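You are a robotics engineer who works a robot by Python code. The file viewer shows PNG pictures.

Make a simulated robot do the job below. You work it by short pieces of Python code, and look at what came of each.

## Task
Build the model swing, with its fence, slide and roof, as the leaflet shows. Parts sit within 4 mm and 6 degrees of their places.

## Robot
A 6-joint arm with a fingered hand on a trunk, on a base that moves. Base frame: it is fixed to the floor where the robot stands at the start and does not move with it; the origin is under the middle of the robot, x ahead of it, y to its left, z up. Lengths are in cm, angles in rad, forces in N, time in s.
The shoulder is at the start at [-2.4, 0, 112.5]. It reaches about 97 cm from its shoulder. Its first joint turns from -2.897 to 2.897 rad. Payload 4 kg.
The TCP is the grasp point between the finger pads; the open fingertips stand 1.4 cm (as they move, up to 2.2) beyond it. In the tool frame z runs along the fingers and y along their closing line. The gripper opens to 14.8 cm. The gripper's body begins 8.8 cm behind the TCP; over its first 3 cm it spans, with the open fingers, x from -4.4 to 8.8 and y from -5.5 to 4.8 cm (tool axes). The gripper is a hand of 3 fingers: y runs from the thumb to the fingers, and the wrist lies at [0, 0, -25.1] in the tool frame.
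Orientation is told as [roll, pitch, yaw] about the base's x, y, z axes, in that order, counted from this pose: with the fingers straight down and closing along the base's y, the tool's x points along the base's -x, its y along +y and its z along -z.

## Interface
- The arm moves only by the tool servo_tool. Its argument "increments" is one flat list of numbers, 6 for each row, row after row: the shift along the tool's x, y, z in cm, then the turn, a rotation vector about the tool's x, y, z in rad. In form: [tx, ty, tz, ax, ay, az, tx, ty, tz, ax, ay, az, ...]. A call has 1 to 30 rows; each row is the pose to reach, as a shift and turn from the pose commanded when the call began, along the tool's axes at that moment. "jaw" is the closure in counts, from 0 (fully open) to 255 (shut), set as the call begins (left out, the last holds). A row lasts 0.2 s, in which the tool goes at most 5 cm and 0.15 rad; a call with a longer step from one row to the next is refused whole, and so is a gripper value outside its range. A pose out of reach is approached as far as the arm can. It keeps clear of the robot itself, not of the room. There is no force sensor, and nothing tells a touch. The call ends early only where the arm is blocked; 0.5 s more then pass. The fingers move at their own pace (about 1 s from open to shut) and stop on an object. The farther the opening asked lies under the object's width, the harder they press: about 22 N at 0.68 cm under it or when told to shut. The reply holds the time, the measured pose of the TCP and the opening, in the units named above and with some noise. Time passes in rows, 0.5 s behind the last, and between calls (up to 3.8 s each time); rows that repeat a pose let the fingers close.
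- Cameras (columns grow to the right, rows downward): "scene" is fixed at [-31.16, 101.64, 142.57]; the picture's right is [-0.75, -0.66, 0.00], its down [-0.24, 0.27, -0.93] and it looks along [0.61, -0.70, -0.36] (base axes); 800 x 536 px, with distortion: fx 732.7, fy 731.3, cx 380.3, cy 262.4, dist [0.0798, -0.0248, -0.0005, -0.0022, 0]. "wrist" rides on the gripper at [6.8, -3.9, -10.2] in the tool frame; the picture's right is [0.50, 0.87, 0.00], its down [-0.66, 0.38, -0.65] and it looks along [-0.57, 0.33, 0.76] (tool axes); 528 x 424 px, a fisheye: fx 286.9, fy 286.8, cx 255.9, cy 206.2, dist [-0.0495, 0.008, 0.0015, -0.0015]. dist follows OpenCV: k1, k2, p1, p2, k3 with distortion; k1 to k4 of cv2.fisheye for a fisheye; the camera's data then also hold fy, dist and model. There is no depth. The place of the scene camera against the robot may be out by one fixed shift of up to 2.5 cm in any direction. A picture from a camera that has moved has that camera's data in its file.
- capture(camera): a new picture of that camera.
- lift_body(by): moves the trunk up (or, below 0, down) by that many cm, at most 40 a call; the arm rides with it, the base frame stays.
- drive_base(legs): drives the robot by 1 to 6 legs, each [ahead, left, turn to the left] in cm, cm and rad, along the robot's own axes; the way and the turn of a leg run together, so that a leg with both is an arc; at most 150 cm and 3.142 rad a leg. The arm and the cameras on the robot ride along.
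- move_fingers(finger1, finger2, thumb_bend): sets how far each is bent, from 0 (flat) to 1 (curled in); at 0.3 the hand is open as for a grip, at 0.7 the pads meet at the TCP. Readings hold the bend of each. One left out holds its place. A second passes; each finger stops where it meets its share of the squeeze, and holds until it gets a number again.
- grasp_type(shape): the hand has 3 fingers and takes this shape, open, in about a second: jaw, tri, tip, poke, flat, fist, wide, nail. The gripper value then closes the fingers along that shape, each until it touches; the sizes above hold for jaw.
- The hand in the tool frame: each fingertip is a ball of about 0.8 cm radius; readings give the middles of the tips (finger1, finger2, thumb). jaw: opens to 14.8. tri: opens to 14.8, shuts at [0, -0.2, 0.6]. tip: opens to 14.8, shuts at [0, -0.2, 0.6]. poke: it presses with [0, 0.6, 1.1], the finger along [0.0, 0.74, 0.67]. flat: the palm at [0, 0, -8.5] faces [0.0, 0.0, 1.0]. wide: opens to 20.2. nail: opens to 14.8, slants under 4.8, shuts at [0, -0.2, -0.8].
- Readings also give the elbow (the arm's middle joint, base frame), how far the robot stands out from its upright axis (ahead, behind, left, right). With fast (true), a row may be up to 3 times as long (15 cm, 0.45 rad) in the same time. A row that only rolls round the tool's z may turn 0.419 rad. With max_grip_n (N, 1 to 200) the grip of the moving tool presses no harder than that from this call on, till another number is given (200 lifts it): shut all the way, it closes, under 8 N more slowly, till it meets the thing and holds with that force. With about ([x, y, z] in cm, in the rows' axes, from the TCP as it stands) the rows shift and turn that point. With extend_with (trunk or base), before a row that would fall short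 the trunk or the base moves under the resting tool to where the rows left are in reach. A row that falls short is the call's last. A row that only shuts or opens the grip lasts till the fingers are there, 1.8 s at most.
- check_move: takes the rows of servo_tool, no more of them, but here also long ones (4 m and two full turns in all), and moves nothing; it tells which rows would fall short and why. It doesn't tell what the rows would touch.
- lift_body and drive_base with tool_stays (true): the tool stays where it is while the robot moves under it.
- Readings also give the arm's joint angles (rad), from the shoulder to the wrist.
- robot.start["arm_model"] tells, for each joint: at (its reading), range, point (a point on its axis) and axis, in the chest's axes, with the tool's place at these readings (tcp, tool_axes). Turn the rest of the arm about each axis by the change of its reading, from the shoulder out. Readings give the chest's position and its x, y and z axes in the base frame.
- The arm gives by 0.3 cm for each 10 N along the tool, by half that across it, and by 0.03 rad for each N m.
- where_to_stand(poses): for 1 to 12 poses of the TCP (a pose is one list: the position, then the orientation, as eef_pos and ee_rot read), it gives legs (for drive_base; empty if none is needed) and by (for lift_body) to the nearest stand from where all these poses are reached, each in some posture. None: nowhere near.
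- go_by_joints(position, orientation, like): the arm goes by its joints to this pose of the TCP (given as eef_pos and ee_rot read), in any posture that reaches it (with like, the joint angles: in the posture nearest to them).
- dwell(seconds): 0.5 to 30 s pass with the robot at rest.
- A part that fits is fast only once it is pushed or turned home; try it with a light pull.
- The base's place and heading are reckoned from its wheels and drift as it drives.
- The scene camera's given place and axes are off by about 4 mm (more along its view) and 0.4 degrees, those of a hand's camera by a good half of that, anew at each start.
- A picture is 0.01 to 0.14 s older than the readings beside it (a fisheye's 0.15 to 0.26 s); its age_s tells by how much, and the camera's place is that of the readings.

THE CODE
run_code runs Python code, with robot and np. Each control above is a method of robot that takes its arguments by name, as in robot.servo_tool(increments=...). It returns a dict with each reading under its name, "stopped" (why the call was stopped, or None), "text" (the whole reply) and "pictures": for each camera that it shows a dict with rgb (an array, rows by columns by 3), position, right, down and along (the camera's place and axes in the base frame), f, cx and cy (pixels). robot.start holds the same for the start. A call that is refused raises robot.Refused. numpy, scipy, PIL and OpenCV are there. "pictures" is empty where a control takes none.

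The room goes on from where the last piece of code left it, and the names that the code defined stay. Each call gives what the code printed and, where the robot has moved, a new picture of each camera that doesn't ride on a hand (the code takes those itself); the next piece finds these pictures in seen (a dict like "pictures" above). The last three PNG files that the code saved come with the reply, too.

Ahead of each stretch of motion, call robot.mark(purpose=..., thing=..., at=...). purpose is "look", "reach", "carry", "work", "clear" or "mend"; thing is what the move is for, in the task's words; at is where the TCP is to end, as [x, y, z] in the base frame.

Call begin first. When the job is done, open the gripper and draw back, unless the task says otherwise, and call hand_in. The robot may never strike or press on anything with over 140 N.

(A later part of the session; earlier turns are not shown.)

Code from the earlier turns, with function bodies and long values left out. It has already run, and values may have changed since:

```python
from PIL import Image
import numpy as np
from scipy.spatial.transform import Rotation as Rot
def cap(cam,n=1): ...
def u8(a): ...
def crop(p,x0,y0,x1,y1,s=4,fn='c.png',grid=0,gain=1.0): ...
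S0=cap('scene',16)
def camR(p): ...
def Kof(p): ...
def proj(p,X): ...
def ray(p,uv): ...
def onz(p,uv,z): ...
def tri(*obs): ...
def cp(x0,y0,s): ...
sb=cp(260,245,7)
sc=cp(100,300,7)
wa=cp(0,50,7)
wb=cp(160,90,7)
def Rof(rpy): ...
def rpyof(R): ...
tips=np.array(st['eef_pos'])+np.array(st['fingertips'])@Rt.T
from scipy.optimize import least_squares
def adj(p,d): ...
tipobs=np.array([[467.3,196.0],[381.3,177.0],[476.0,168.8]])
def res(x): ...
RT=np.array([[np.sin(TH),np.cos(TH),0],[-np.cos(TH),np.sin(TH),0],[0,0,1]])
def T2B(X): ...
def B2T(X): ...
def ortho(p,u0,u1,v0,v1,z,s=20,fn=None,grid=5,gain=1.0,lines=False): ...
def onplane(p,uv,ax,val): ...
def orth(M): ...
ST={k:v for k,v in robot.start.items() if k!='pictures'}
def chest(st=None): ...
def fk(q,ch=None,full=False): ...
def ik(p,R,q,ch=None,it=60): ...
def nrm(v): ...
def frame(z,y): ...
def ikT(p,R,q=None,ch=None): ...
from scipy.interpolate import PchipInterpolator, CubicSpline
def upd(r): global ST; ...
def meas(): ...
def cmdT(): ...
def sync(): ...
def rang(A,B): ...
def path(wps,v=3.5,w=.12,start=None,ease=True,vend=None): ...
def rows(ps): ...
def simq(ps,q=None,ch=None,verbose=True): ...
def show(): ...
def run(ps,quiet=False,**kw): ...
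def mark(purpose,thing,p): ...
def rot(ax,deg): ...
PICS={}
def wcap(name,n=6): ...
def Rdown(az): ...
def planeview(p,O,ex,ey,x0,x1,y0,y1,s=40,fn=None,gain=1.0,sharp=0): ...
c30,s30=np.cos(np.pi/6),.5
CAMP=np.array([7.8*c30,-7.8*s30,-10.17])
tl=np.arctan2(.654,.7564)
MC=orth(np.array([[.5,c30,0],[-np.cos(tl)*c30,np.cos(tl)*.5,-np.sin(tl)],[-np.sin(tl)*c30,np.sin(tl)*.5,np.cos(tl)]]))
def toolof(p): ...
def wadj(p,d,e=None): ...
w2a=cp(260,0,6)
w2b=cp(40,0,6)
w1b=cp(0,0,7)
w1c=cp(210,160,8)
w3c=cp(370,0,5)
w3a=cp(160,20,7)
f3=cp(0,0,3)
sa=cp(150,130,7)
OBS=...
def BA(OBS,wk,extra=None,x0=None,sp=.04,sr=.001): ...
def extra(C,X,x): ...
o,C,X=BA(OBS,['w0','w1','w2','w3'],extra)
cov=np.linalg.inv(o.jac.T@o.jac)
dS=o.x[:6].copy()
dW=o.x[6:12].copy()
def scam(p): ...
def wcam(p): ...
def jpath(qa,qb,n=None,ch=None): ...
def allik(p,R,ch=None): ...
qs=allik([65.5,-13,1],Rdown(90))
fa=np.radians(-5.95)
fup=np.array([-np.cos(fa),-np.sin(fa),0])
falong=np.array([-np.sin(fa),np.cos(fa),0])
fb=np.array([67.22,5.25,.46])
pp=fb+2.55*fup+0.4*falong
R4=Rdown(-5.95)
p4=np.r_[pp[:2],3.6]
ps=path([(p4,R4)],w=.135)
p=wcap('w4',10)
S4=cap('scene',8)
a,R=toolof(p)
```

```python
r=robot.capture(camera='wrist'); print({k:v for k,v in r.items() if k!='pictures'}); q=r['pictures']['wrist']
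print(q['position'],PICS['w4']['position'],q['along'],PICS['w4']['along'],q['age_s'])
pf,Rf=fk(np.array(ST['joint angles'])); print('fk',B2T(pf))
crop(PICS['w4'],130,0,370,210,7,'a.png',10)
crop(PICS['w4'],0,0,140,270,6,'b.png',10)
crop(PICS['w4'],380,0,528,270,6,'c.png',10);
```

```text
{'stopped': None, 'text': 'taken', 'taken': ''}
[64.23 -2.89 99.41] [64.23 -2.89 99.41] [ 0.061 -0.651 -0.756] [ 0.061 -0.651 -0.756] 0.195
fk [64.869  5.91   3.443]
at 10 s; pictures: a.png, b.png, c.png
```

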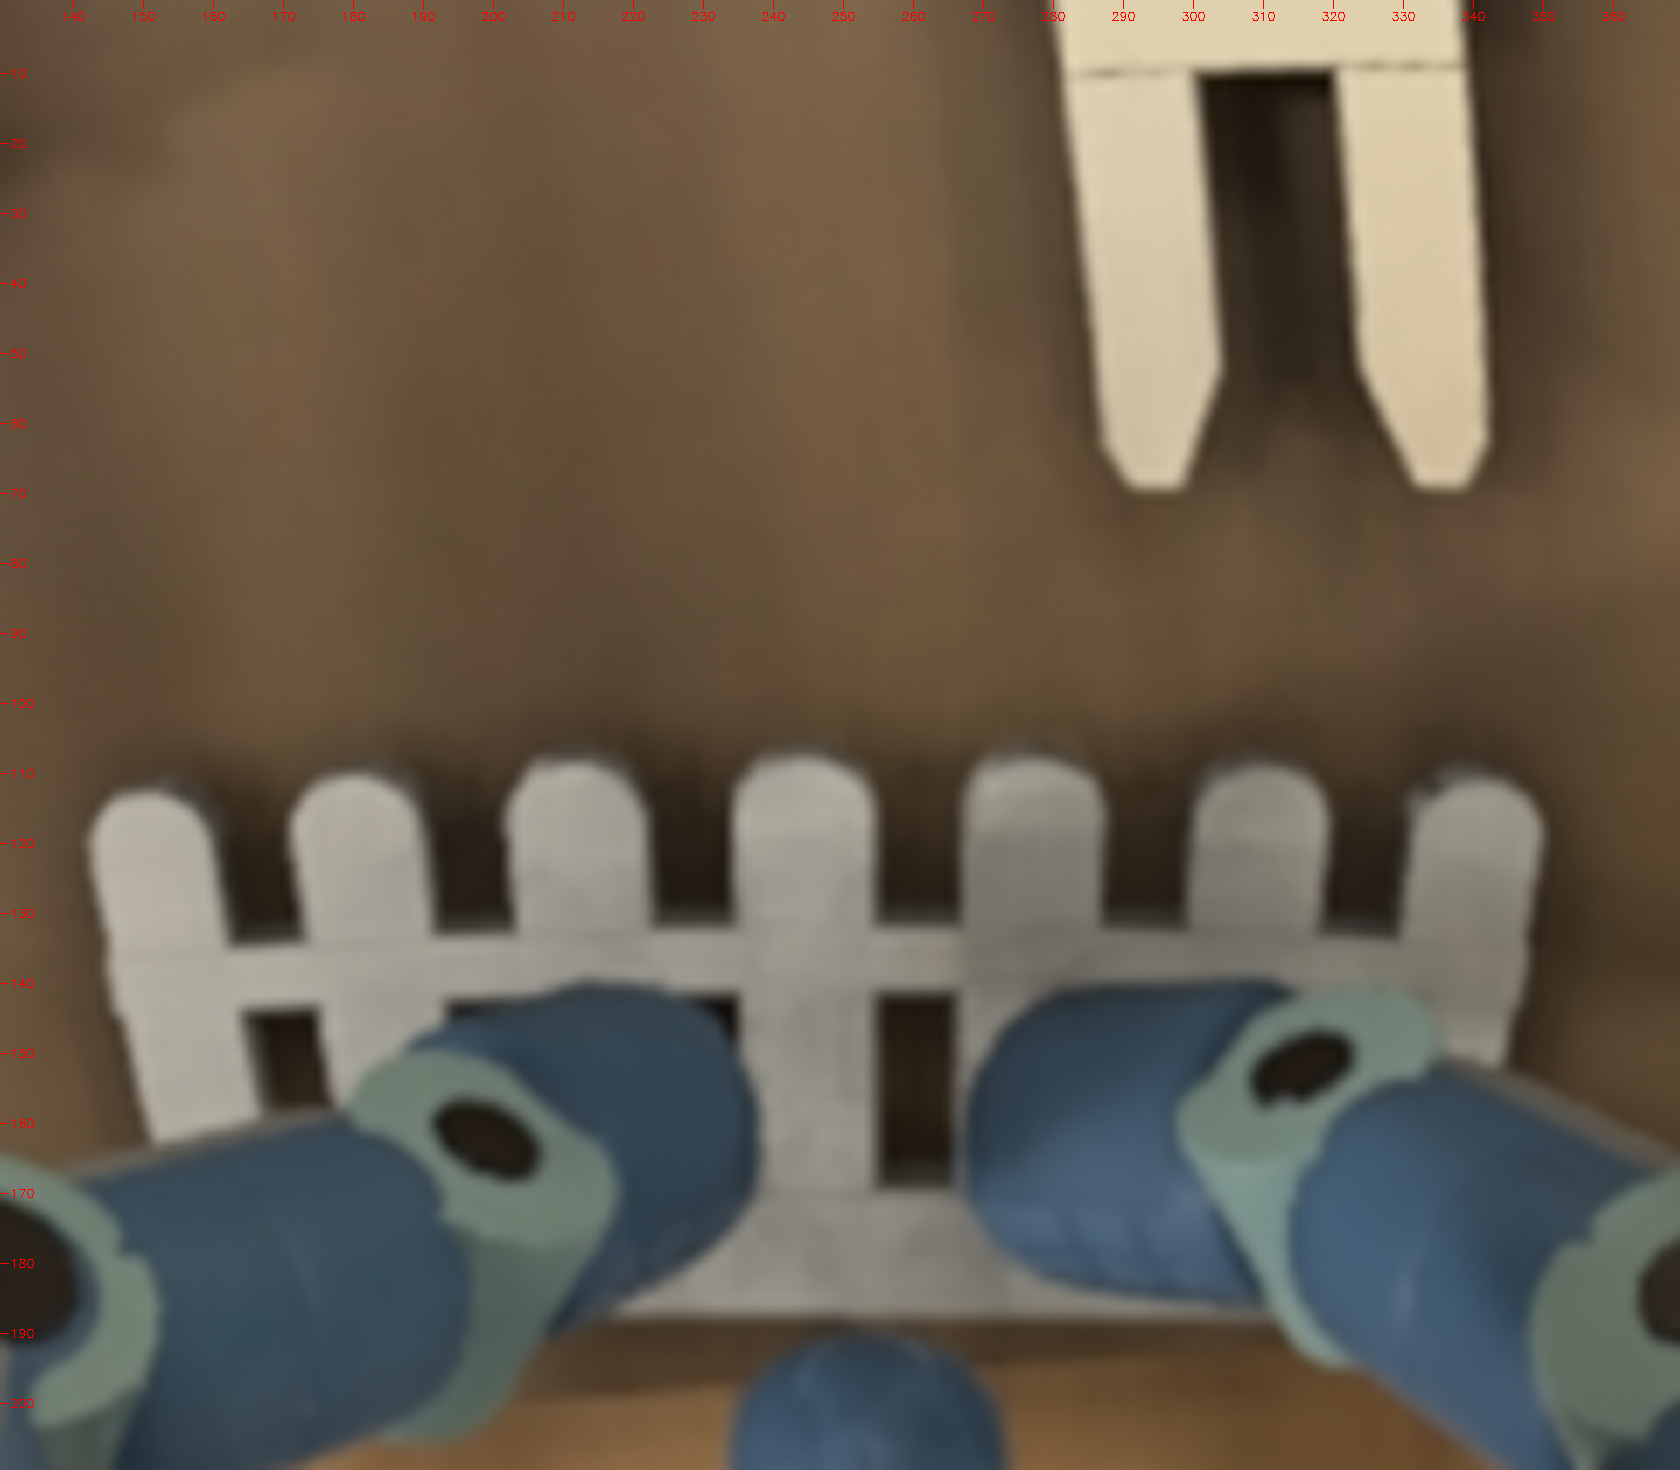

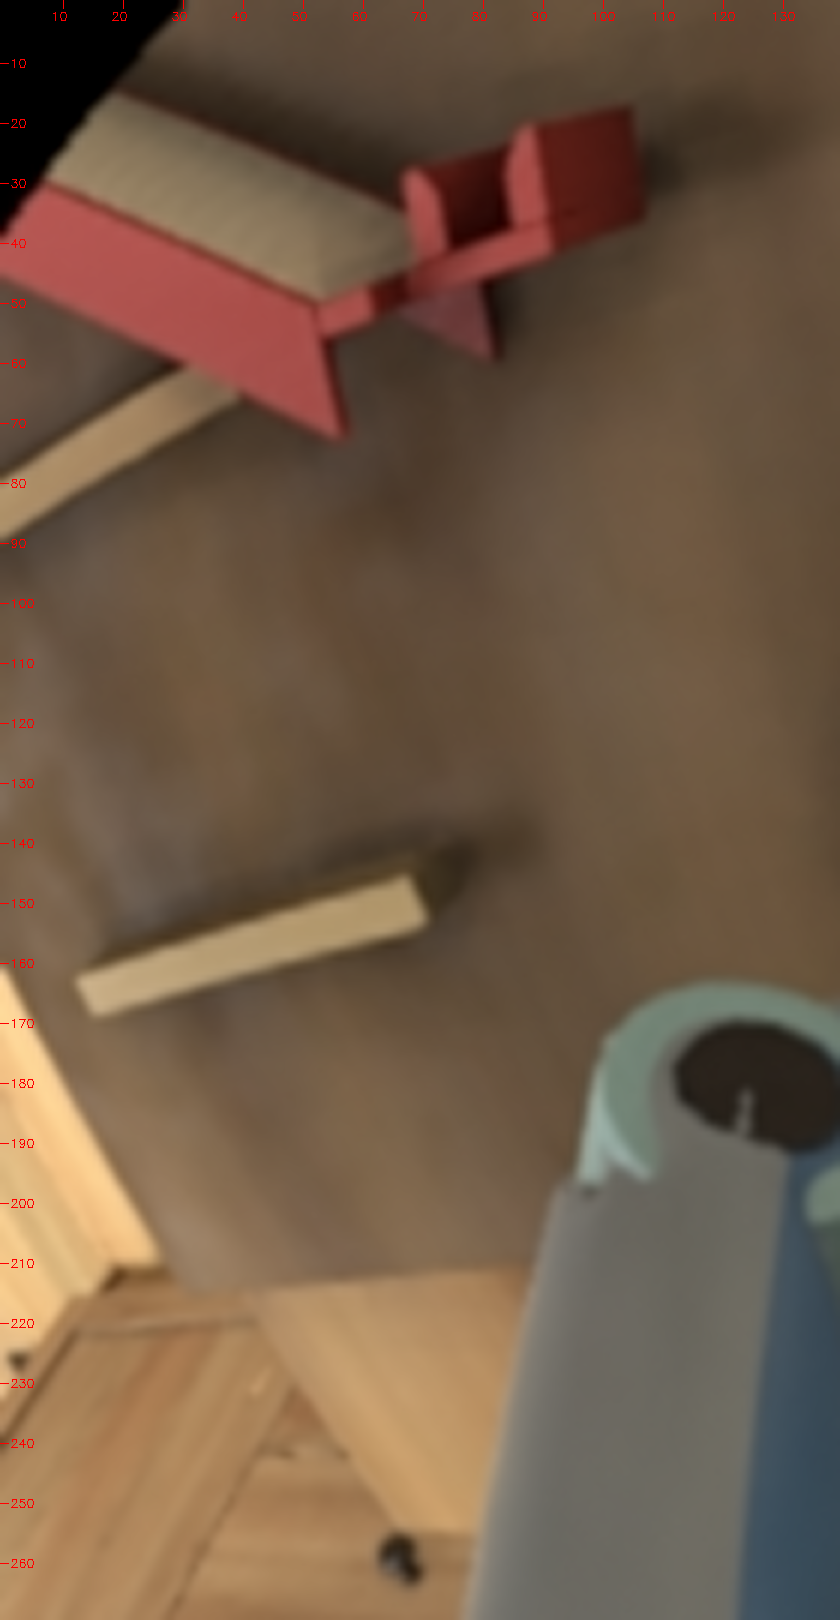

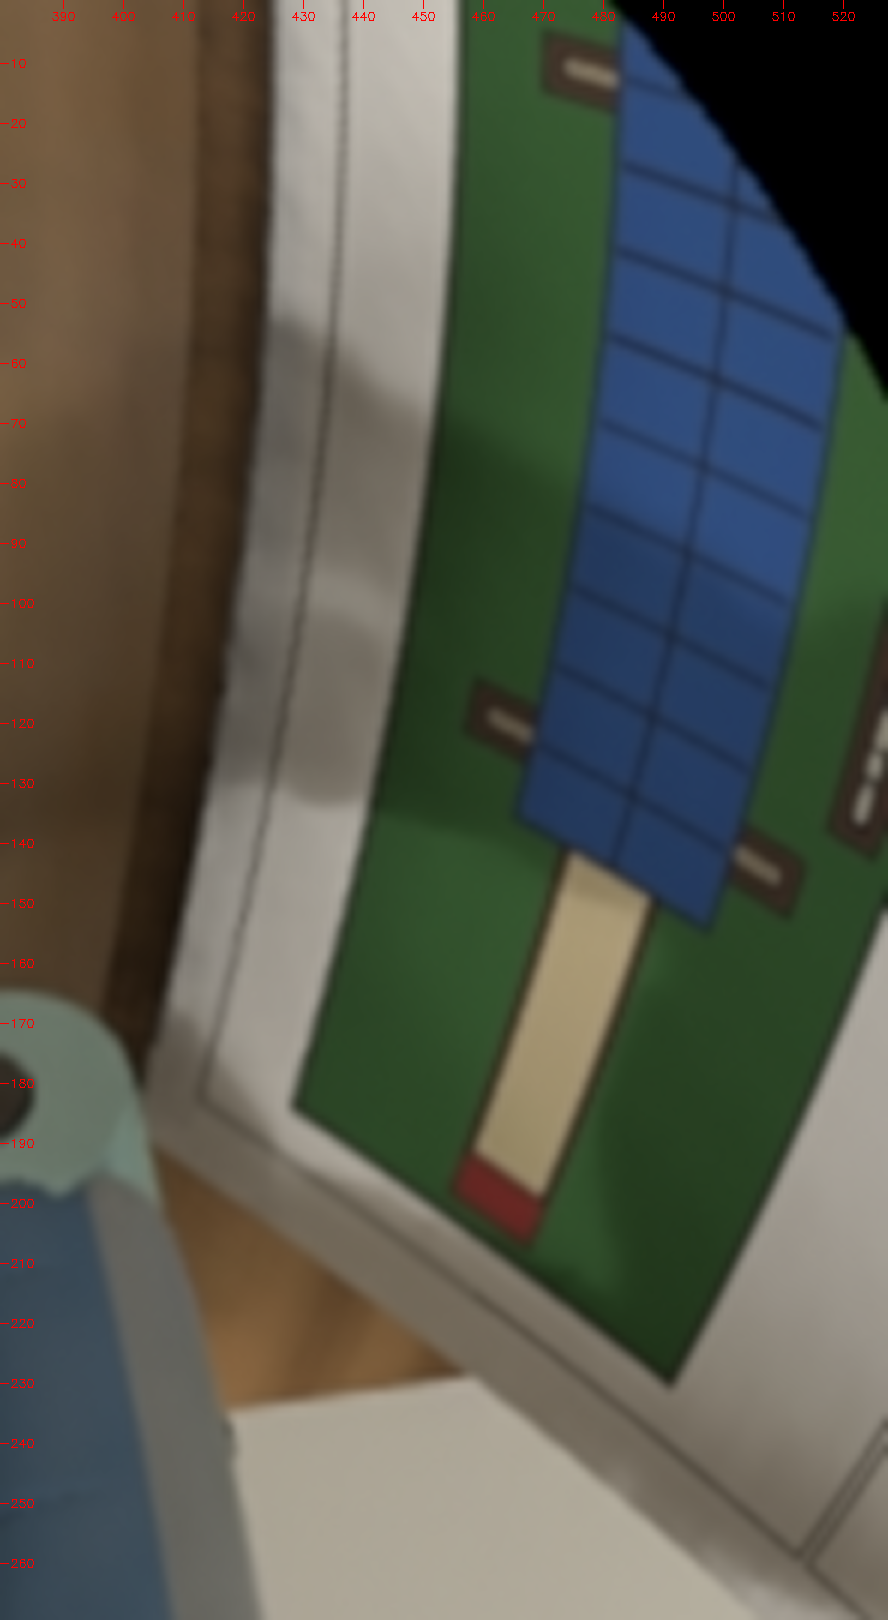

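```python
w4a=cp(130,0,7); w4b=cp(0,0,6); w4c=cp(380,0,6)
OBS['a2g']['w4']=w4a(1196,71); OBS['f4']['w4']=w4a(877,1190); OBS['f4t']['w4']=w4a(876,992)
OBS['rS1']['w4']=w4b(410,875); OBS['rS2']=dict(w4=w4b(429,921),w3=w3a(478,140))
OBS['tip1']=dict(w4=w4b(347,440),w3=w3a(1154,505)); OBS['tip2']=dict(w4=w4b(497,360),w3=w3a(1098,428))
OBS['matc']=dict(w4=w4b(194,1294),w0=wa(182,182),s0=sb(1528,257)); OBS['tabc']=dict(w4=w4b(398,1530),w0=wa(65,160),s0=sb(1613,217))
OBS['l4']['w4']=w4c(199,1101); OBS['l6']=dict(w4=w4c(292,1107),w3=f3(591,841),s0=sa(1394,850)); OBS['l7']=dict(w4=w4c(671,1387),w3=f3(591,992),s0=sa(1322,703))
for k in ['sFnr','sFfr','sFfl']: OBS.pop(k,None)
for sp,sr in [(.04,.001),(.1,.002)]:
    o,C,X=BA(OBS,['w0','w1','w2','w3','w4'],extra,sp=sp,sr=sr)
    print(o.cost,o.x[:6],o.x[6:12]); print(o.x[12:42].reshape(-1,6).round(4))
    cov=np.linalg.inv(o.jac.T@o.jac); print(np.sqrt(np.diag(cov))[:12])
    for k in ['gFR','gNL','f4','f4t','fc1','fc2','a1a','rS1','rS2','tip1','tip2','matc','tabc']: print(k,B2T(X[k]))
    print({(k,c):np.round(proj(C[c],X[k])-uv,1) for k in X for c,uv in OBS[k].items() if np.abs(proj(C[c],X[k])-uv).max()>.8})
    print('tool',B2T(C['w4']['tool'][0]))
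```

```text
53.395789468473495 [-0.254 -0.41   1.698 -0.001 -0.002  0.001] [-0.011  0.052 -0.117 -0.004 -0.001  0.   ]
[[ 0.003 -0.011 -0.     0.    -0.    -0.002]
 [-0.002  0.011 -0.025 -0.001  0.     0.001]
 [-0.109  0.04  -0.005 -0.     0.     0.001]
 [ 0.032 -0.034  0.089  0.001 -0.001 -0.003]
 [ 0.    -0.013 -0.011 -0.     0.     0.   ]]
[0.233 0.258 0.201 0.002 0.002 0.002 0.05  0.048 0.124 0.002 0.001 0.002]
gFR [29.533 13.163  1.257]
gNL [-0.301  0.425  1.252]
f4 [65.777  5.961  0.46 ]
f4t [64.039  6.136  0.451]
fc1 [66.502 -0.165  0.445]
fc2 [67.632 10.851  0.447]
a1a [45.381 -3.375  0.642]
rS1 [62.176 -5.045  0.788]
rS2 [62.769 -5.034  0.794]
tip1 [57.554 -2.415  2.524]
tip2 [57.535 -2.373  0.149]
matc [ 67.958 -14.208  -0.139]
tabc [ 74.196 -14.413  -0.961]
{('brk', 'w3'): array([-0.5,  1. ]), ('rF1', 'w3'): array([-0.8, -0.1]), ('l5', 'w3'): array([ 1.6, -0.7])}
tool [64.678  6.056  3.532]
44.855022904585525 [-0.284 -0.547  1.646 -0.002 -0.001  0.002] [ 0.001  0.039 -0.106 -0.003 -0.    -0.001]
[[ 0.01  -0.022 -0.004  0.001 -0.    -0.003]
 [-0.027  0.014 -0.044 -0.001  0.002  0.002]
 [-0.113  0.059  0.004 -0.     0.     0.001]
 [ 0.045 -0.05   0.097  0.001 -0.002 -0.002]
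 [ 0.003 -0.058 -0.004 -0.     0.001  0.001]]
[0.288 0.349 0.228 0.002 0.002 0.002 0.076 0.081 0.129 0.002 0.002 0.002]
gFR [29.528 13.091  1.215]
gNL [-0.263  0.321  1.209]
f4 [65.793  5.953  0.442]
f4t [64.053  6.125  0.433]
fc1 [66.526 -0.174  0.428]
fc2 [67.64  10.843  0.43 ]
a1a [45.406 -3.415  0.625]
rS1 [62.208 -5.064  0.789]
rS2 [62.801 -5.053  0.792]
tip1 [57.584 -2.443  2.522]
tip2 [57.563 -2.403  0.148]
matc [ 68.005 -14.213  -0.132]
tabc [ 74.24  -14.404  -0.958]
{('rF1', 'w3'): array([-0.8, -0.1]), ('l5', 'w3'): array([ 1.6, -0.9])}
tool [64.723  6.05   3.539]
at 10 s; pictures: none, as the robot has not moved
```

```python
dS=o.x[:6].copy(); dW=o.x[6:12].copy(); CAL=C
p5=np.array([64.68,5.85,1.6]); p6=np.array([65.85,3.2,1.58]); R6=Rdown(0)
mark('work','fence',[65.85,-11.55,1.6])
ps=path([(p5,R4)],v=.7)+path([(p6,R6)],v=.8,start=(p5,R4)); simq(ps)
r=run(ps)
p=wcap('w5',6); crop(p,0,0,528,424,3,'a.png',20)
a,R=toolof(p); print(B2T(a))
ortho(wcam(p),56,74,-14,13,0.44,45,'b.png',grid=2);
```

```text
n 11 maxerr 0.00 maxstep [0.007 0.016 0.    0.034 0.002 0.018 0.031] end [0.19  0.932 0.    1.064 0.029 1.015 0.119] min|j6| 1.01
t 12.8 T [65.687  3.402  2.13 ] err [-0.163  0.202  0.55 ] [ 0.009  0.    -0.003] w 1.63 q [0.19, 0.929, 0.0, 1.056, 0.035, 1.018, 0.117] 
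 tips [[1.62, 1.0, 0.68], [-1.29, 0.66, 0.49], [0.06, -1.75, 0.67]] bend [0.64, 0.67, 0.66] base [0.26, -0.08, -0.002] chest [-5.46, 0.04, 113.0]
[65.597  3.604  2.127]
at 13 s; pictures: scene, a.png, b.png
```

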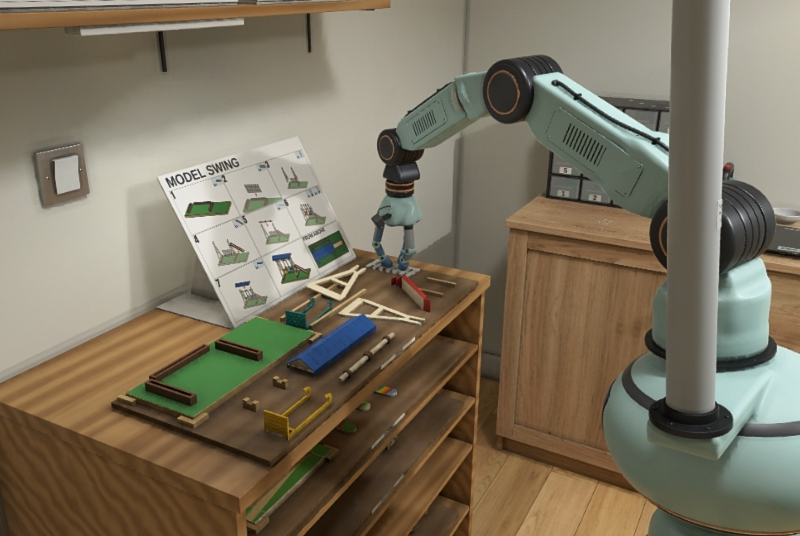

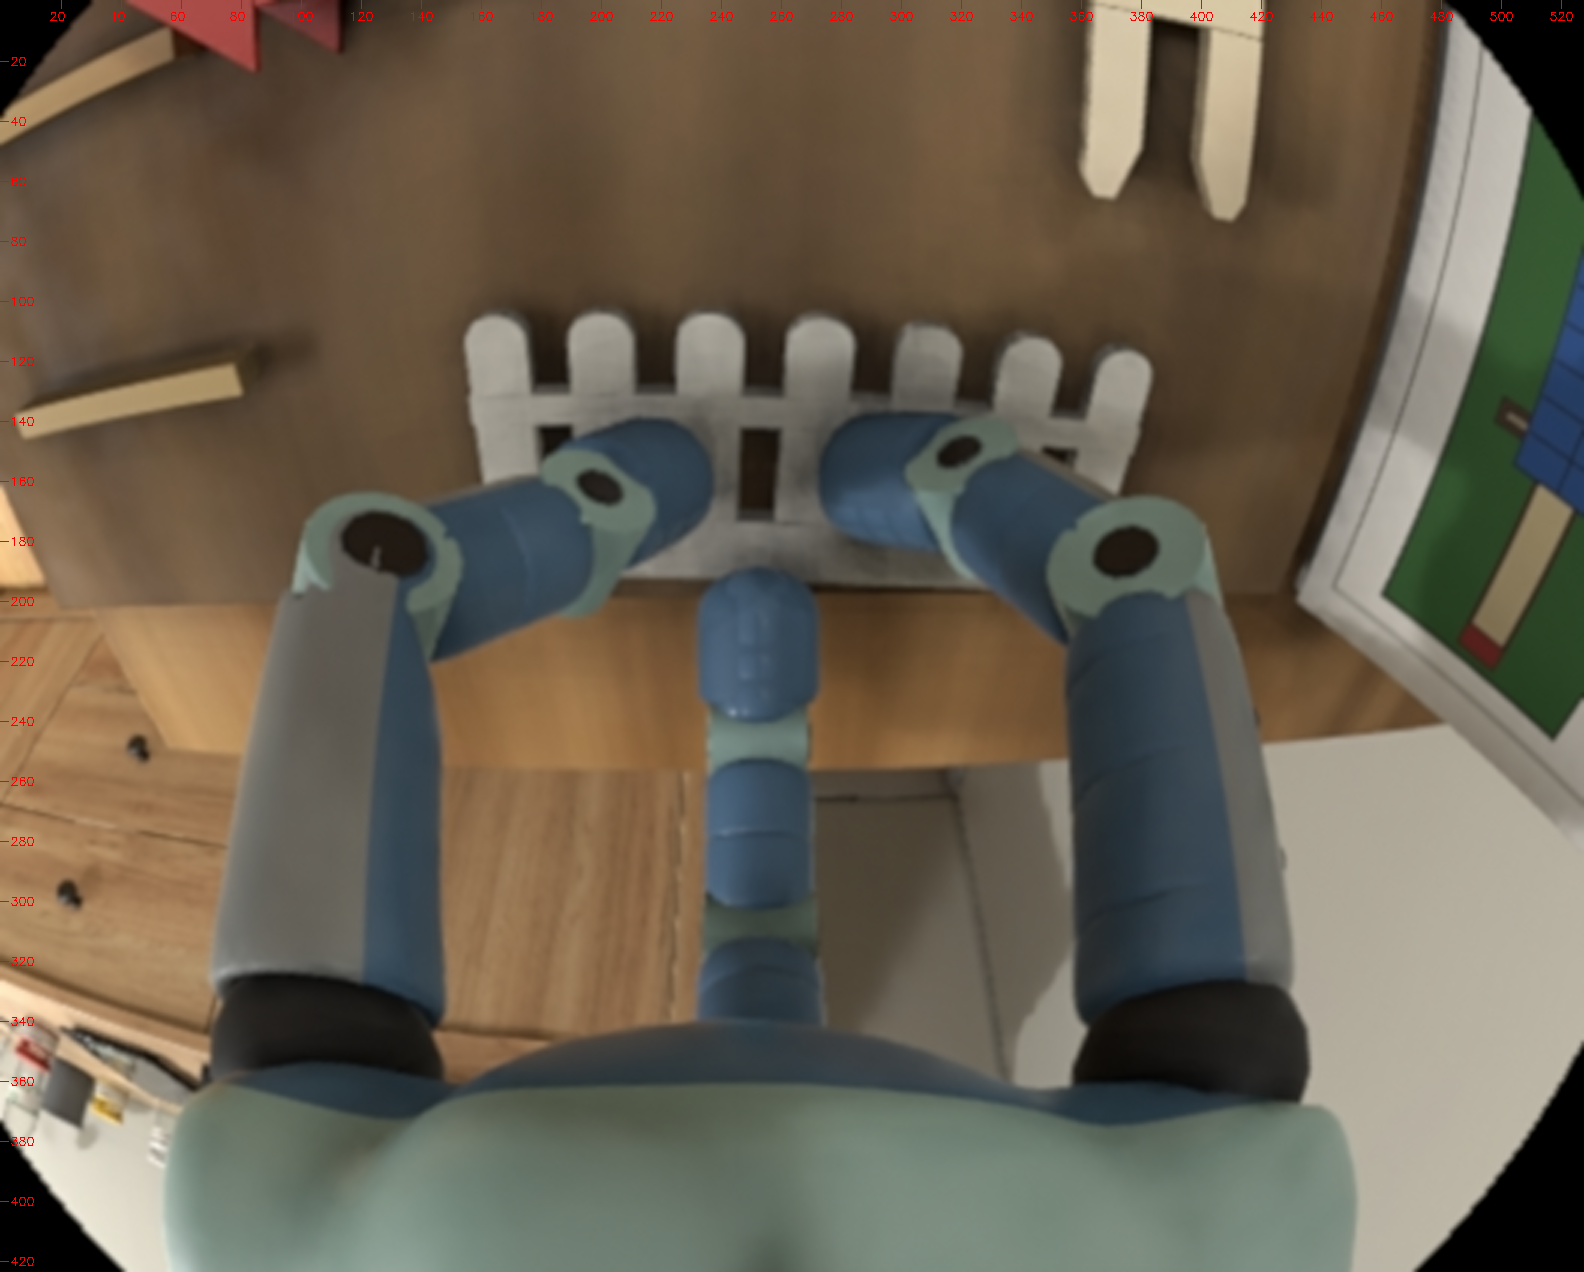

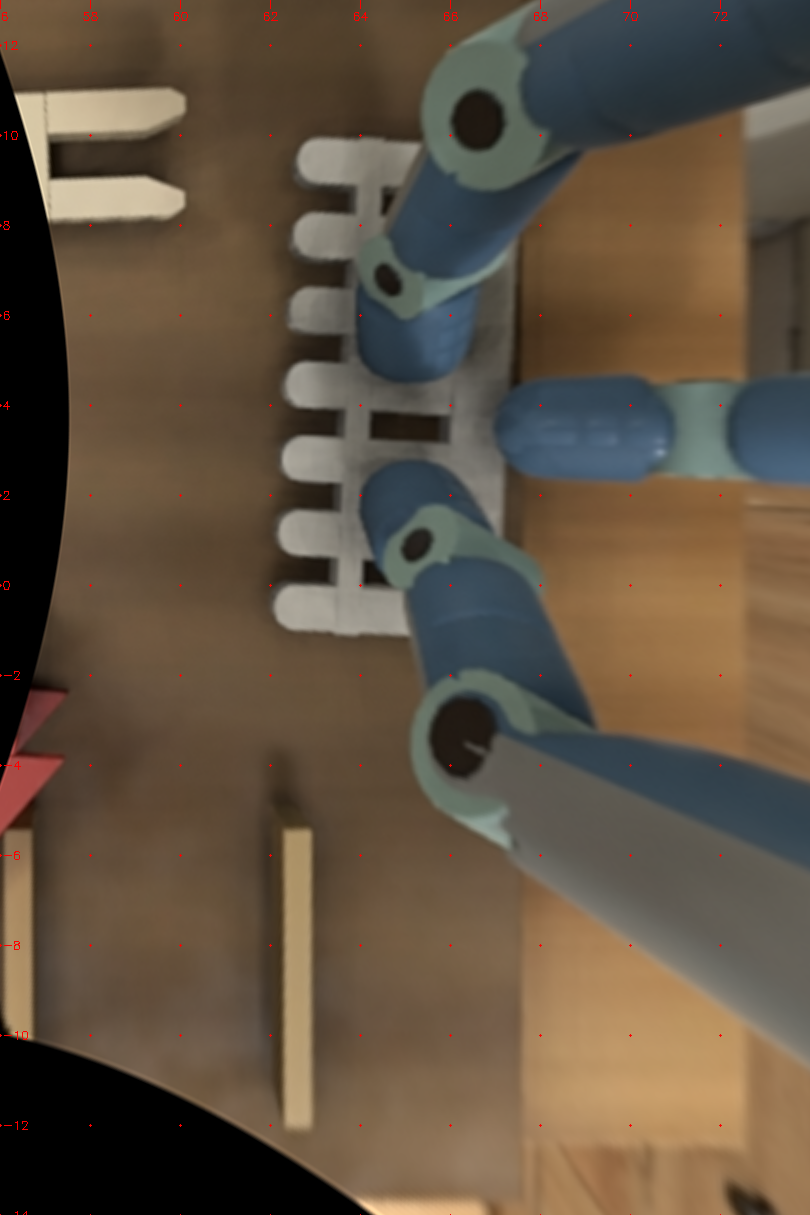

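```python
p7=np.array([67.0,2.2,1.85]); R7=Rdown(3)
ps=path([([65.9,3.1,1.85],R6),(p7,R7)],v=.5); simq(ps)
r=run(ps)
p=wcap('w6',6)
a,R=toolof(p); print(B2T(a))
ortho(wcam(p),56,74,-14,13,0.44,45,'b.png',grid=2);
```

```text
n 5 maxerr 0.00 maxstep [0.007 0.005 0.    0.009 0.005 0.005 0.025] end [0.213 0.921 0.    1.086 0.033 1.005 0.041] min|j6| 1.01
t 14.3 T [66.799  2.248  2.08 ] err [-0.201  0.048  0.23 ] [0.004 0.002 0.   ] w 1.99 q [0.211, 0.915, 0.0, 1.091, 0.038, 1.005, 0.04] 
 tips [[1.55, 0.86, 0.64], [-1.71, 1.15, 0.7], [0.03, -1.84, 0.65]] bend [0.65, 0.63, 0.64] base [0.26, -0.08, -0.002] chest [-5.58, 0.04, 112.97]
[66.755  2.392  2.017]
at 14 s; pictures: scene, b.png
```

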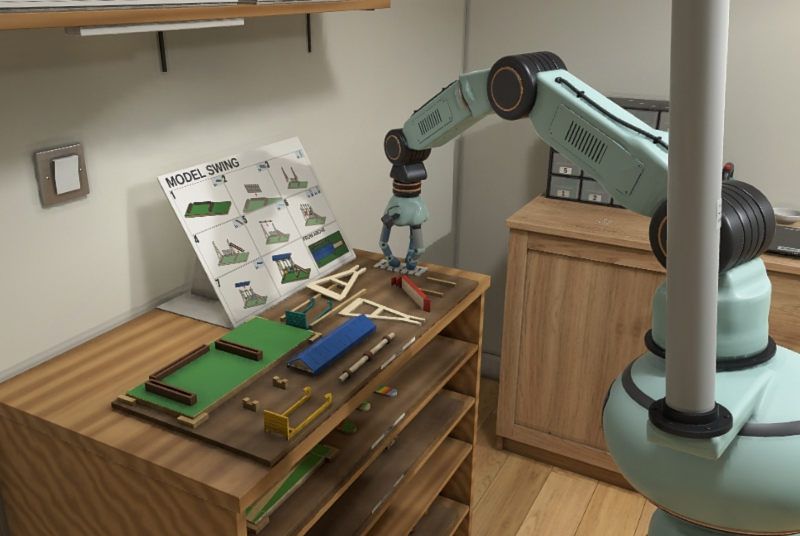

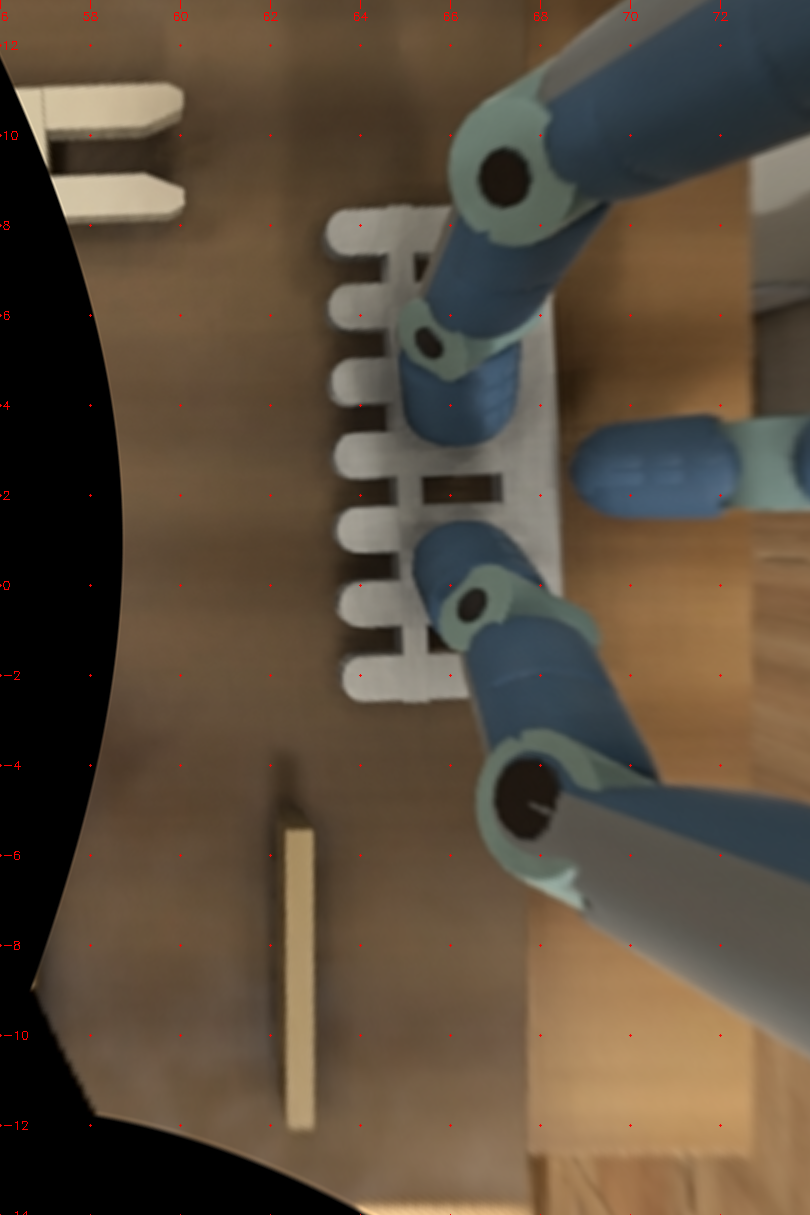

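```python
p8=np.array([66.9,-9.3,1.83]); R8=Rdown(1.5)
ps=path([(p8,R8)],v=1.3); simq(ps)
mark('work','fence',[66.9,-12.8,1.83])
r=run(ps)
p=wcap('w7',6)
a,R=toolof(p); print(B2T(a))
A=ortho(wcam(p),56,74,-22,2,0.44,45,None,grid=2); B=ortho(wcam(p),56,74,-22,2,0.04,45,None,grid=2)
Image.fromarray(np.hstack([A,B])).save('b.png'); crop(p,0,0,528,424,2,'a.png',20);
```

```text
n 11 maxerr 0.00 maxstep [0.01  0.032 0.    0.068 0.004 0.035 0.01 ] end [ 0.295  0.674  0.     1.615  0.058  0.727 -0.039] min|j6| 0.73
t 16.9 T [66.825 -9.31   1.99 ] err [-0.075 -0.01   0.16 ] [ 0.007 -0.002  0.002] w 2.1 q [0.295, 0.663, 0.0, 1.627, 0.063, 0.717, -0.044] 
 tips [[1.5, 0.91, 0.55], [-1.54, 0.84, 0.64], [-0.06, -1.72, 0.55]] bend [0.65, 0.65, 0.64] base [0.26, -0.08, -0.002] chest [-5.59, 0.03, 112.97]
[66.729 -9.174  2.092]
at 17 s; pictures: scene, b.png, a.png
```

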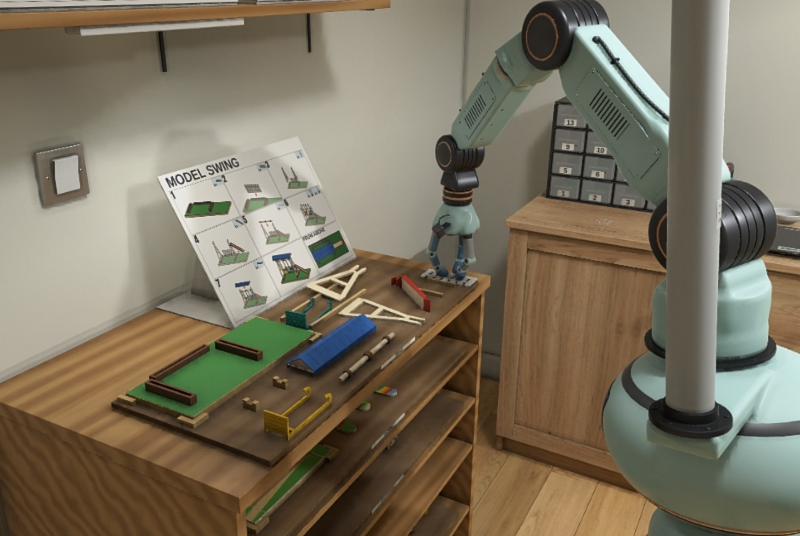

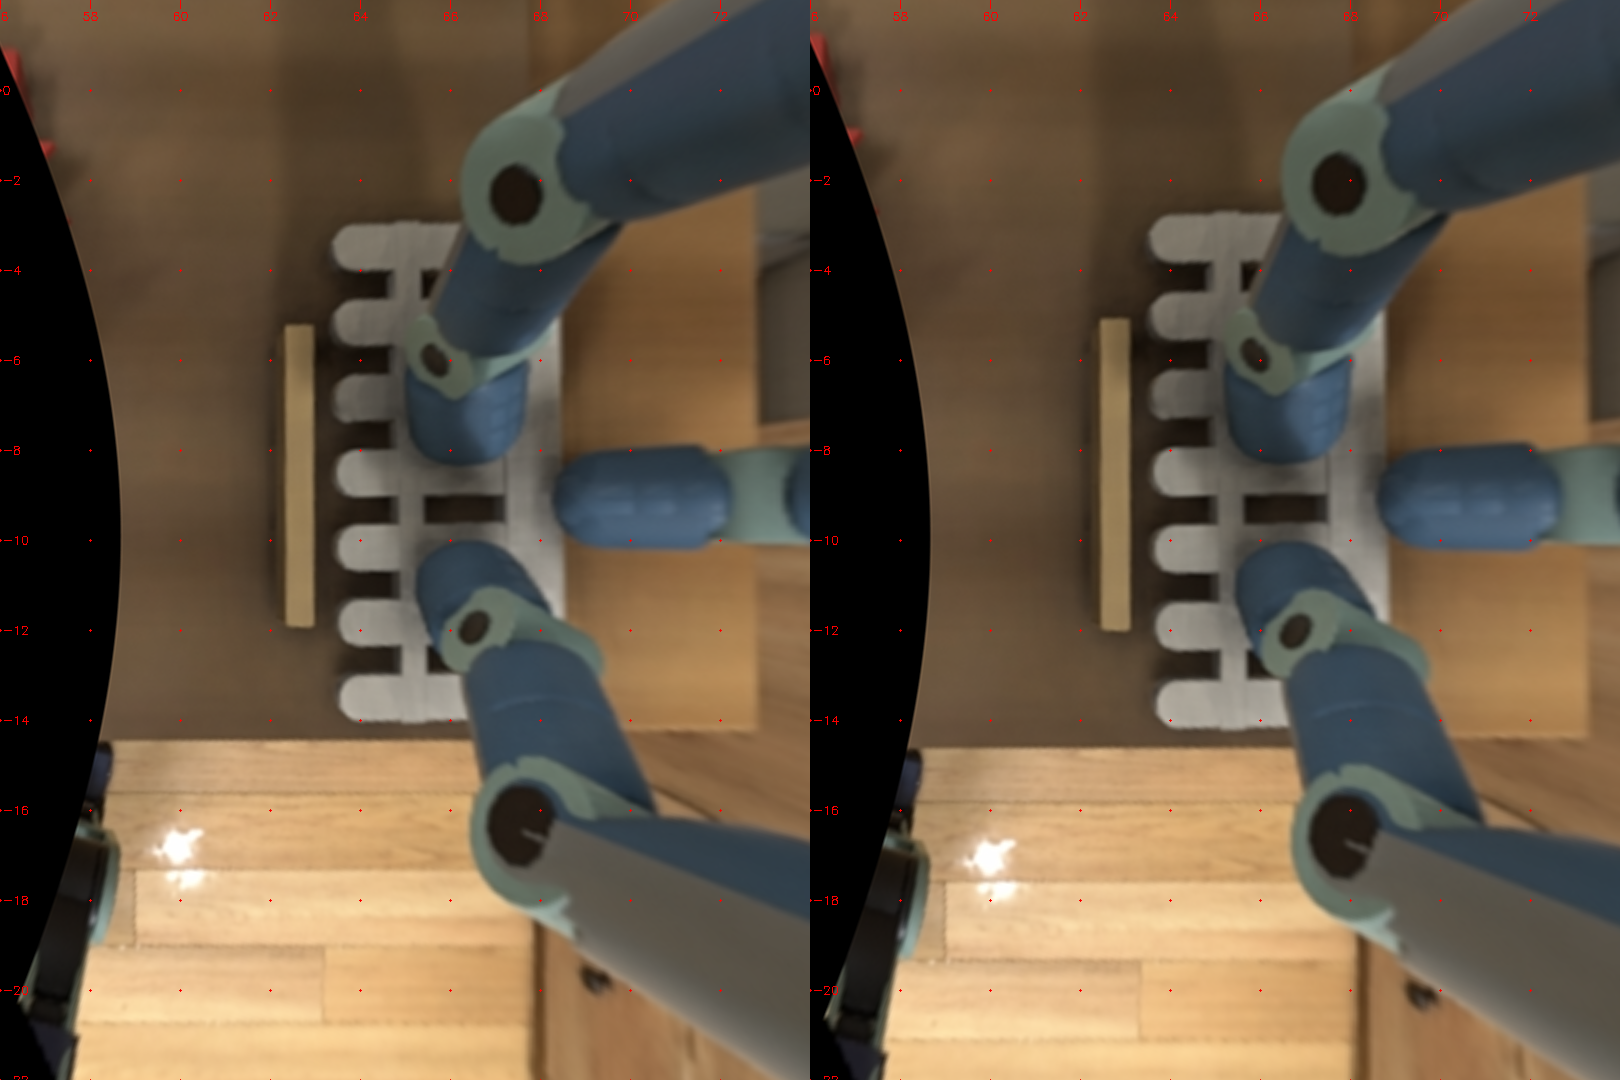

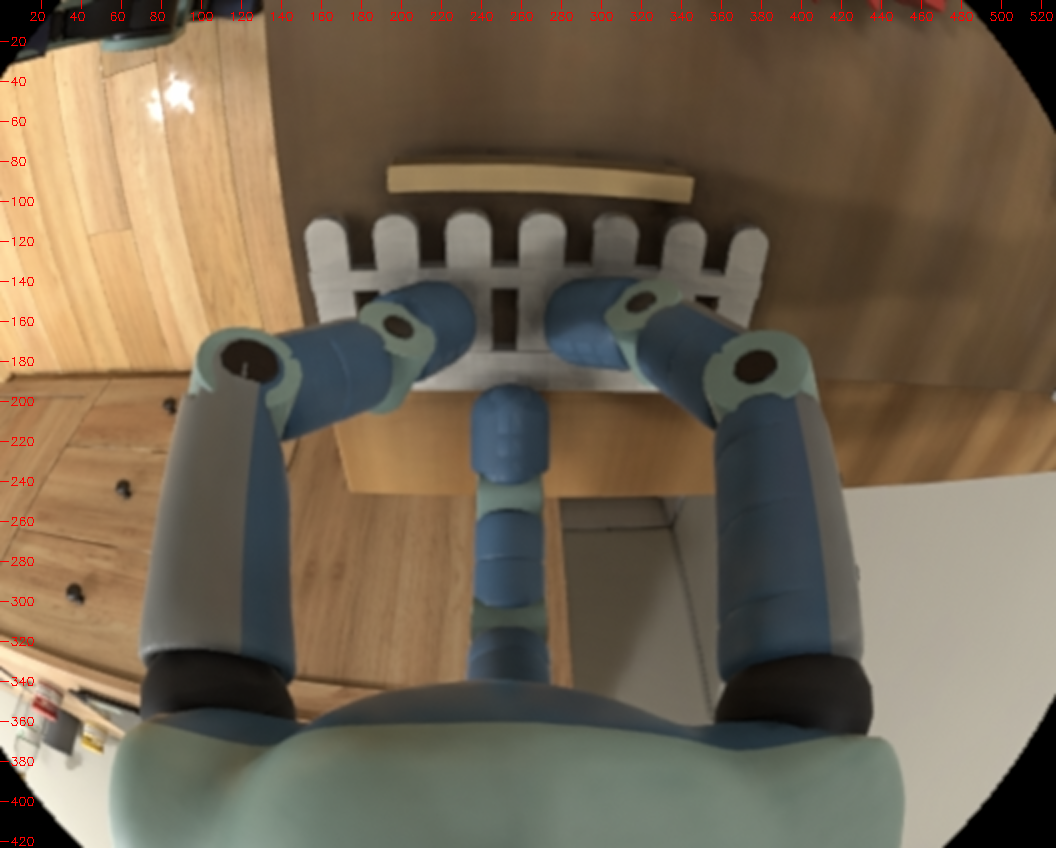

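```python
p9=np.array([66.9,-13.3,1.85])
ps=path([(p9,R8)],v=1.0)
r=run(ps)
p=wcap('w8',6)
a,R=toolof(p); print(B2T(a))
A=ortho(wcam(p),56,74,-22,2,0.44,45,'b.png',grid=2)
def camtool(p=None):
    q=dict(p or PICS['w0']); q['position']=CAMP+dW[:3]; M=MC@Rot.from_rotvec(dW[3:6]).as_matrix().T; q['right'],q['down'],q['along']=M; return q
CT=camtool()
def fplane(uv,e,off):
    e=np.array(e); n=np.array([-e[1],e[0],0]); n=n*np.sign(n@CAMP); r=ray(CT,uv); t=(off-n@CT['position'])/(n@r); X=CT['position']+t*r
    return np.array([X@e,X[2]])
e1=[c30,.5,0]; et=[0,-1,0]
for off in (.85,1.0):
    print(off,'open f1',fplane(f3(1268,350),e1,off),fplane(f3(1318,526),e1,off),'thumb',fplane(f3(252,350),et,off),fplane(f3(208,522),et,off))
    print(off,'closed f1',fplane(f3(948,457),e1,off),fplane(f3(1124,551),e1,off),'thumb',fplane(f3(598,488),et,off),fplane(f3(380,543),et,off))
```

```text
t 18.6 T [ 66.673 -13.32    1.98 ] err [-0.227 -0.02   0.13 ] [ 0.008 -0.001 -0.   ] w 2.1 q [0.332, 0.595, 0.0, 1.777, 0.077, 0.641, -0.094] 
 tips [[1.51, 1.02, 0.64], [-1.54, 0.84, 0.64], [-0.06, -1.72, 0.55]] bend [0.65, 0.65, 0.64] base [0.26, -0.08, -0.002] chest [-5.57, 0.03, 112.97]
[ 66.699 -13.374   1.94 ]
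0.85 open f1 [ 7.648 -1.494] [ 6.549 -4.576] thumb [ 7.771 -1.554] [ 6.613 -4.532]
0.85 closed f1 [ 3.214 -0.812] [ 4.646 -3.783] thumb [ 2.879 -1.303] [ 4.916 -3.808]
1.0 open f1 [ 7.552 -1.719] [ 6.482 -4.721] thumb [ 7.672 -1.775] [ 6.543 -4.678]
1.0 closed f1 [ 3.232 -1.054] [ 4.628 -3.949] thumb [ 2.904 -1.531] [ 4.889 -3.973]
at 19 s; pictures: scene, b.png
```

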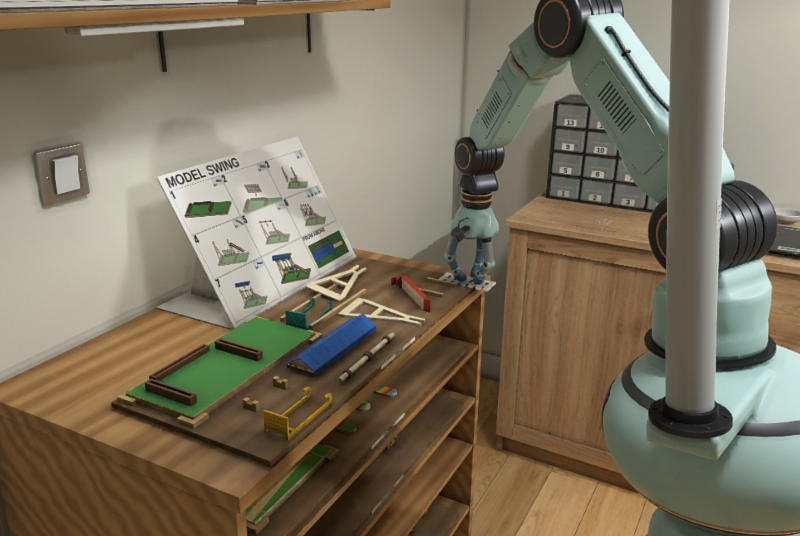

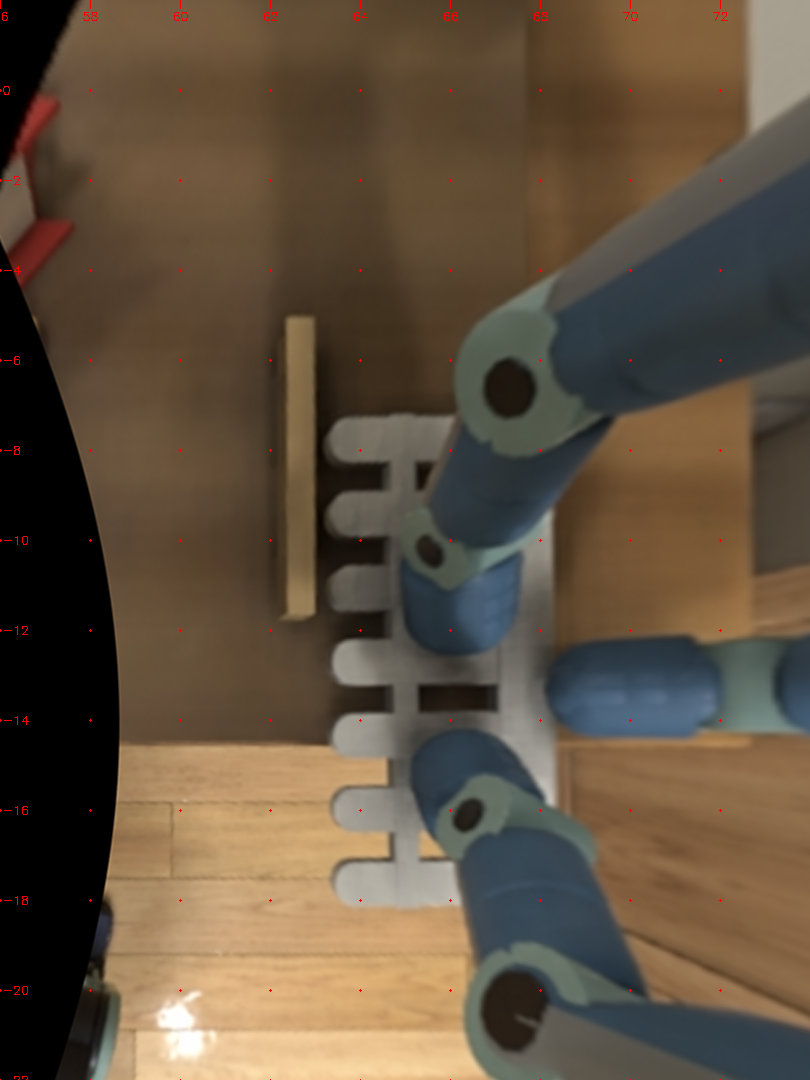

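```python
def hand_spheres(r=2.5):
    S=[]
    t=np.clip((r-1.7)/6.5,-.15,1)
    tipz=0.6+0.8*max(0,1-((r-5)/3.3)**2)
    ch=np.array([[3.3,-9],[4.75+1.75*t,-3.9-.75*t],[3.05+4.55*t,-1.2-.45*t+(tipz-.6)*.6],[r,tipz]])
    for e in ([c30,.5],[-c30,.5],[0,-1]):
        for a,b in zip(ch,ch[1:]):
            for u in np.linspace(0,1,5)[1:]:
                q=a+(b-a)*u; S.append([q[0]*e[0],q[0]*e[1],q[1],1.0])
        for z in (-10.3,-11.8): S.append([3.2*e[0],3.2*e[1],z,1.8])
    S+=[[0,0,-12,4.0],[0,0,-15,3.2],[0,0,-18,3.2],[0,0,-21,4.0],[0,0,-25.1,5.8],[7.4,-4.3,-10.9,1.9],[5.5,-3.2,-11,.8]]
    return np.array(S)
OBST={'table':([-8,-14.8,-90],[74.3,35,-.96]),'mat':([-1.6,-14.65,-1],[68,14.3,.04]),'plate':([-1.2,-.6,0],[30.5,14,1.22]),
 'slotA':([1.5,2.3,0],[2.9,11.3,2.6]),'slotB':([16.5,2.3,0],[17.9,11.3,2.6]),'slotF':([3.7,11.3,0],[15.8,12.6,2.6]),
 'roof':([18,-7.6,0],[37.8,-1.5,3.6]),'beam':([18.5,-12.3,0],[36.7,-10.3,1.6]),'yellow':([2.5,-13.8,0],[13.5,-9.3,1.8]),'yseat':([2.3,-13.8,0],[3.6,-9.3,4.2]),
 'teal':([31,3,0],[42,9,1.8]),'tseat':([30.8,3,0],[32.3,8,4.2]),'slide':([47,-13,0],[57.7,.5,2.6]),'A2':([44.7,4.5,0],[60.3,13.2,2.3]),'blocks':([5.5,-6.5,0],[14.2,-3,1.7]),'shelf':([-30,15,50],[90,35,56]),'wall':([-60,35,-90],[120,40,150])}
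def clear(ps,r=2.5,skip=(),extra=None,top=4):
    S=hand_spheres(r)
    if extra is not None: S=np.vstack([S,extra])
    out={}
    for i,(p,R) in enumerate(ps):
        c=S[:,:3]@R.T+p
        ds={k:np.linalg.norm(np.maximum(0,np.maximum(np.array(lo)-c,c-np.array(hi))),axis=1)-S[:,3] for k,(lo,hi) in OBST.items() if k not in skip}
        l=(c-[27.5,16.1,0]); w=np.clip(l@[0,.5,.866],-1,29.5); u=np.clip(l[:,0],-1,42)
        ds['leaflet']=np.linalg.norm(l-u[:,None]*[1,0,0]-w[:,None]*[0,.5,.866],axis=1)-S[:,3]
        for k,d in ds.items():
            j=d.argmin()
            if k not in out or d[j]<out[k][0]: out[k]=(round(float(d[j]),2),i,tuple(float(x) for x in S[j,:3].round(1)))
    return sorted(out.items(),key=lambda kv:kv[1][0])[:top]
def jspline(qs,v=3.6,w=.125,dq=.22,ch=None,pe=None,ps0=None):
    # smooth joint-space path; returns tool poses (T frame), corrected to start/end exactly
    qs=np.array(qs,float); s=np.r_[0,np.cumsum(np.linalg.norm(np.diff(qs,axis=0),axis=1))]; f=PchipInterpolator(s,qs)
    ss=np.linspace(0,s[-1],300); Q=f(ss); P=[fk(q,ch) for q in Q]; P=[(B2T(p),RT.T@R) for p,R in P]
    c=np.r_[0,np.cumsum([max(np.linalg.norm(b[0]-a[0])/v,rang(a[1],b[1])/w,np.abs(qb-qa).max()/dq) for a,b,qa,qb in zip(P,P[1:],Q,Q[1:])])]
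    n=int(np.ceil(c[-1]+1)); wt=np.ones(n); wt[0]=.55; wt[-1]=.5; t=np.cumsum(wt)/wt.sum()
    s0=ps0 or cmdT(); d0=s0[0]-P[0][0]; r0=Rot.from_matrix(s0[1]@P[0][1].T).as_rotvec()
    d1=np.zeros(3); r1=np.zeros(3)
    if pe is not None: d1=pe[0]-P[-1][0]; r1=Rot.from_matrix(pe[1]@P[-1][1].T).as_rotvec()
    out=[]; QQ=[]
    for u in t:
        q=f(np.interp(u*c[-1],c,ss)); p,R=fk(q,ch); k=max(0,1-3*u); QQ.append(q)
        out.append((B2T(p)+d0*k+d1*u,Rot.from_rotvec(r0*k+r1*u).as_matrix()@RT.T@R))
    return out,np.array(QQ)
def zdir(az,pit): return rot([0,0,1],-az)@rot([1,0,0],-pit)@np.array([0,1,0.])
pinch=np.array([64.95,-16.2,.24]); PT=np.array([0,-.33,.4])
for az,pit in [(47,4),(47,8)]:
    Rg=frame(zdir(az,pit),[0,0,1]); pg=pinch-Rg@PT
    qg,e=ikT(pg,Rg,[0.06,1.1,0,2.3,.55,-1.9,.25]); print(qg,e)
    print(robot.check_move(increments=rows([(pg,Rg)]))['text'])
Rp=frame(zdir(47,14),[0,0,1]); pp_=pinch-Rp@PT-3.6*zdir(47,0)+[0,0,.6]
qp,e=ikT(pp_,Rp,qg); print(qp,e,pp_)
print(robot.check_move(increments=rows([(pp_,Rp)]))['text'])
print(clear([(pg,Rg),(pp_,Rp)],2.8))
```

```text
[ 0.024  1.116  0.     2.342  0.625 -1.869  0.26 ] 0.00030127456636556483
would fall short: row 1 (row 1: the arm can't take that pose from this posture; short by 3.1 cm and 1.169 rad; another posture of the arm reaches the last pose; with extend_with the robot looks for a place from which the rows are in reach)
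fingertips at the last pose, as now bent (base frame): [[44.3, -14.2, 87.2], [42.5, -16.7, 87.1], [43.2, -15.3, 84.5]]
[ 0.028  1.061  0.     2.376  0.6   -1.785  0.242] 0.0019234415749189255
would fall short: row 1 (row 1: the arm can't take that pose from this posture; short by 3.1 cm and 1.1 rad; another posture of the arm reaches the last pose; with extend_with the robot looks for a place from which the rows are in reach)
fingertips at the last pose, as now bent (base frame): [[44.4, -14.3, 87.2], [42.6, -16.7, 87.1], [43.1, -15.2, 84.5]]
[-0.039  0.988  0.     2.499  0.644 -1.712  0.284] 0.002043711200080623 [ 62.092 -18.865   1.257]
would fall short: row 1 (row 1: the arm can't take that pose from this posture; short by 5.5 cm and 1.012 rad; another posture of the arm reaches the last pose; with extend_with the robot looks for a place from which the rows are in reach)
fingertips at the last pose, as now bent (base frame): [[41.5, -12.3, 87.8], [39.8, -14.7, 87.7], [40.1, -13.1, 85.2]]
[('table', (0.2, 0, (0.0, -2.8, 1.0))), ('mat', (0.82, 0, (2.4, 1.4, 1.0))), ('slide', (2.23, 0, (4.4, 2.5, -4.0))), ('beam', (13.03, 1, (7.4, -4.3, -10.9)))]
at 19 s; pictures: scene
```

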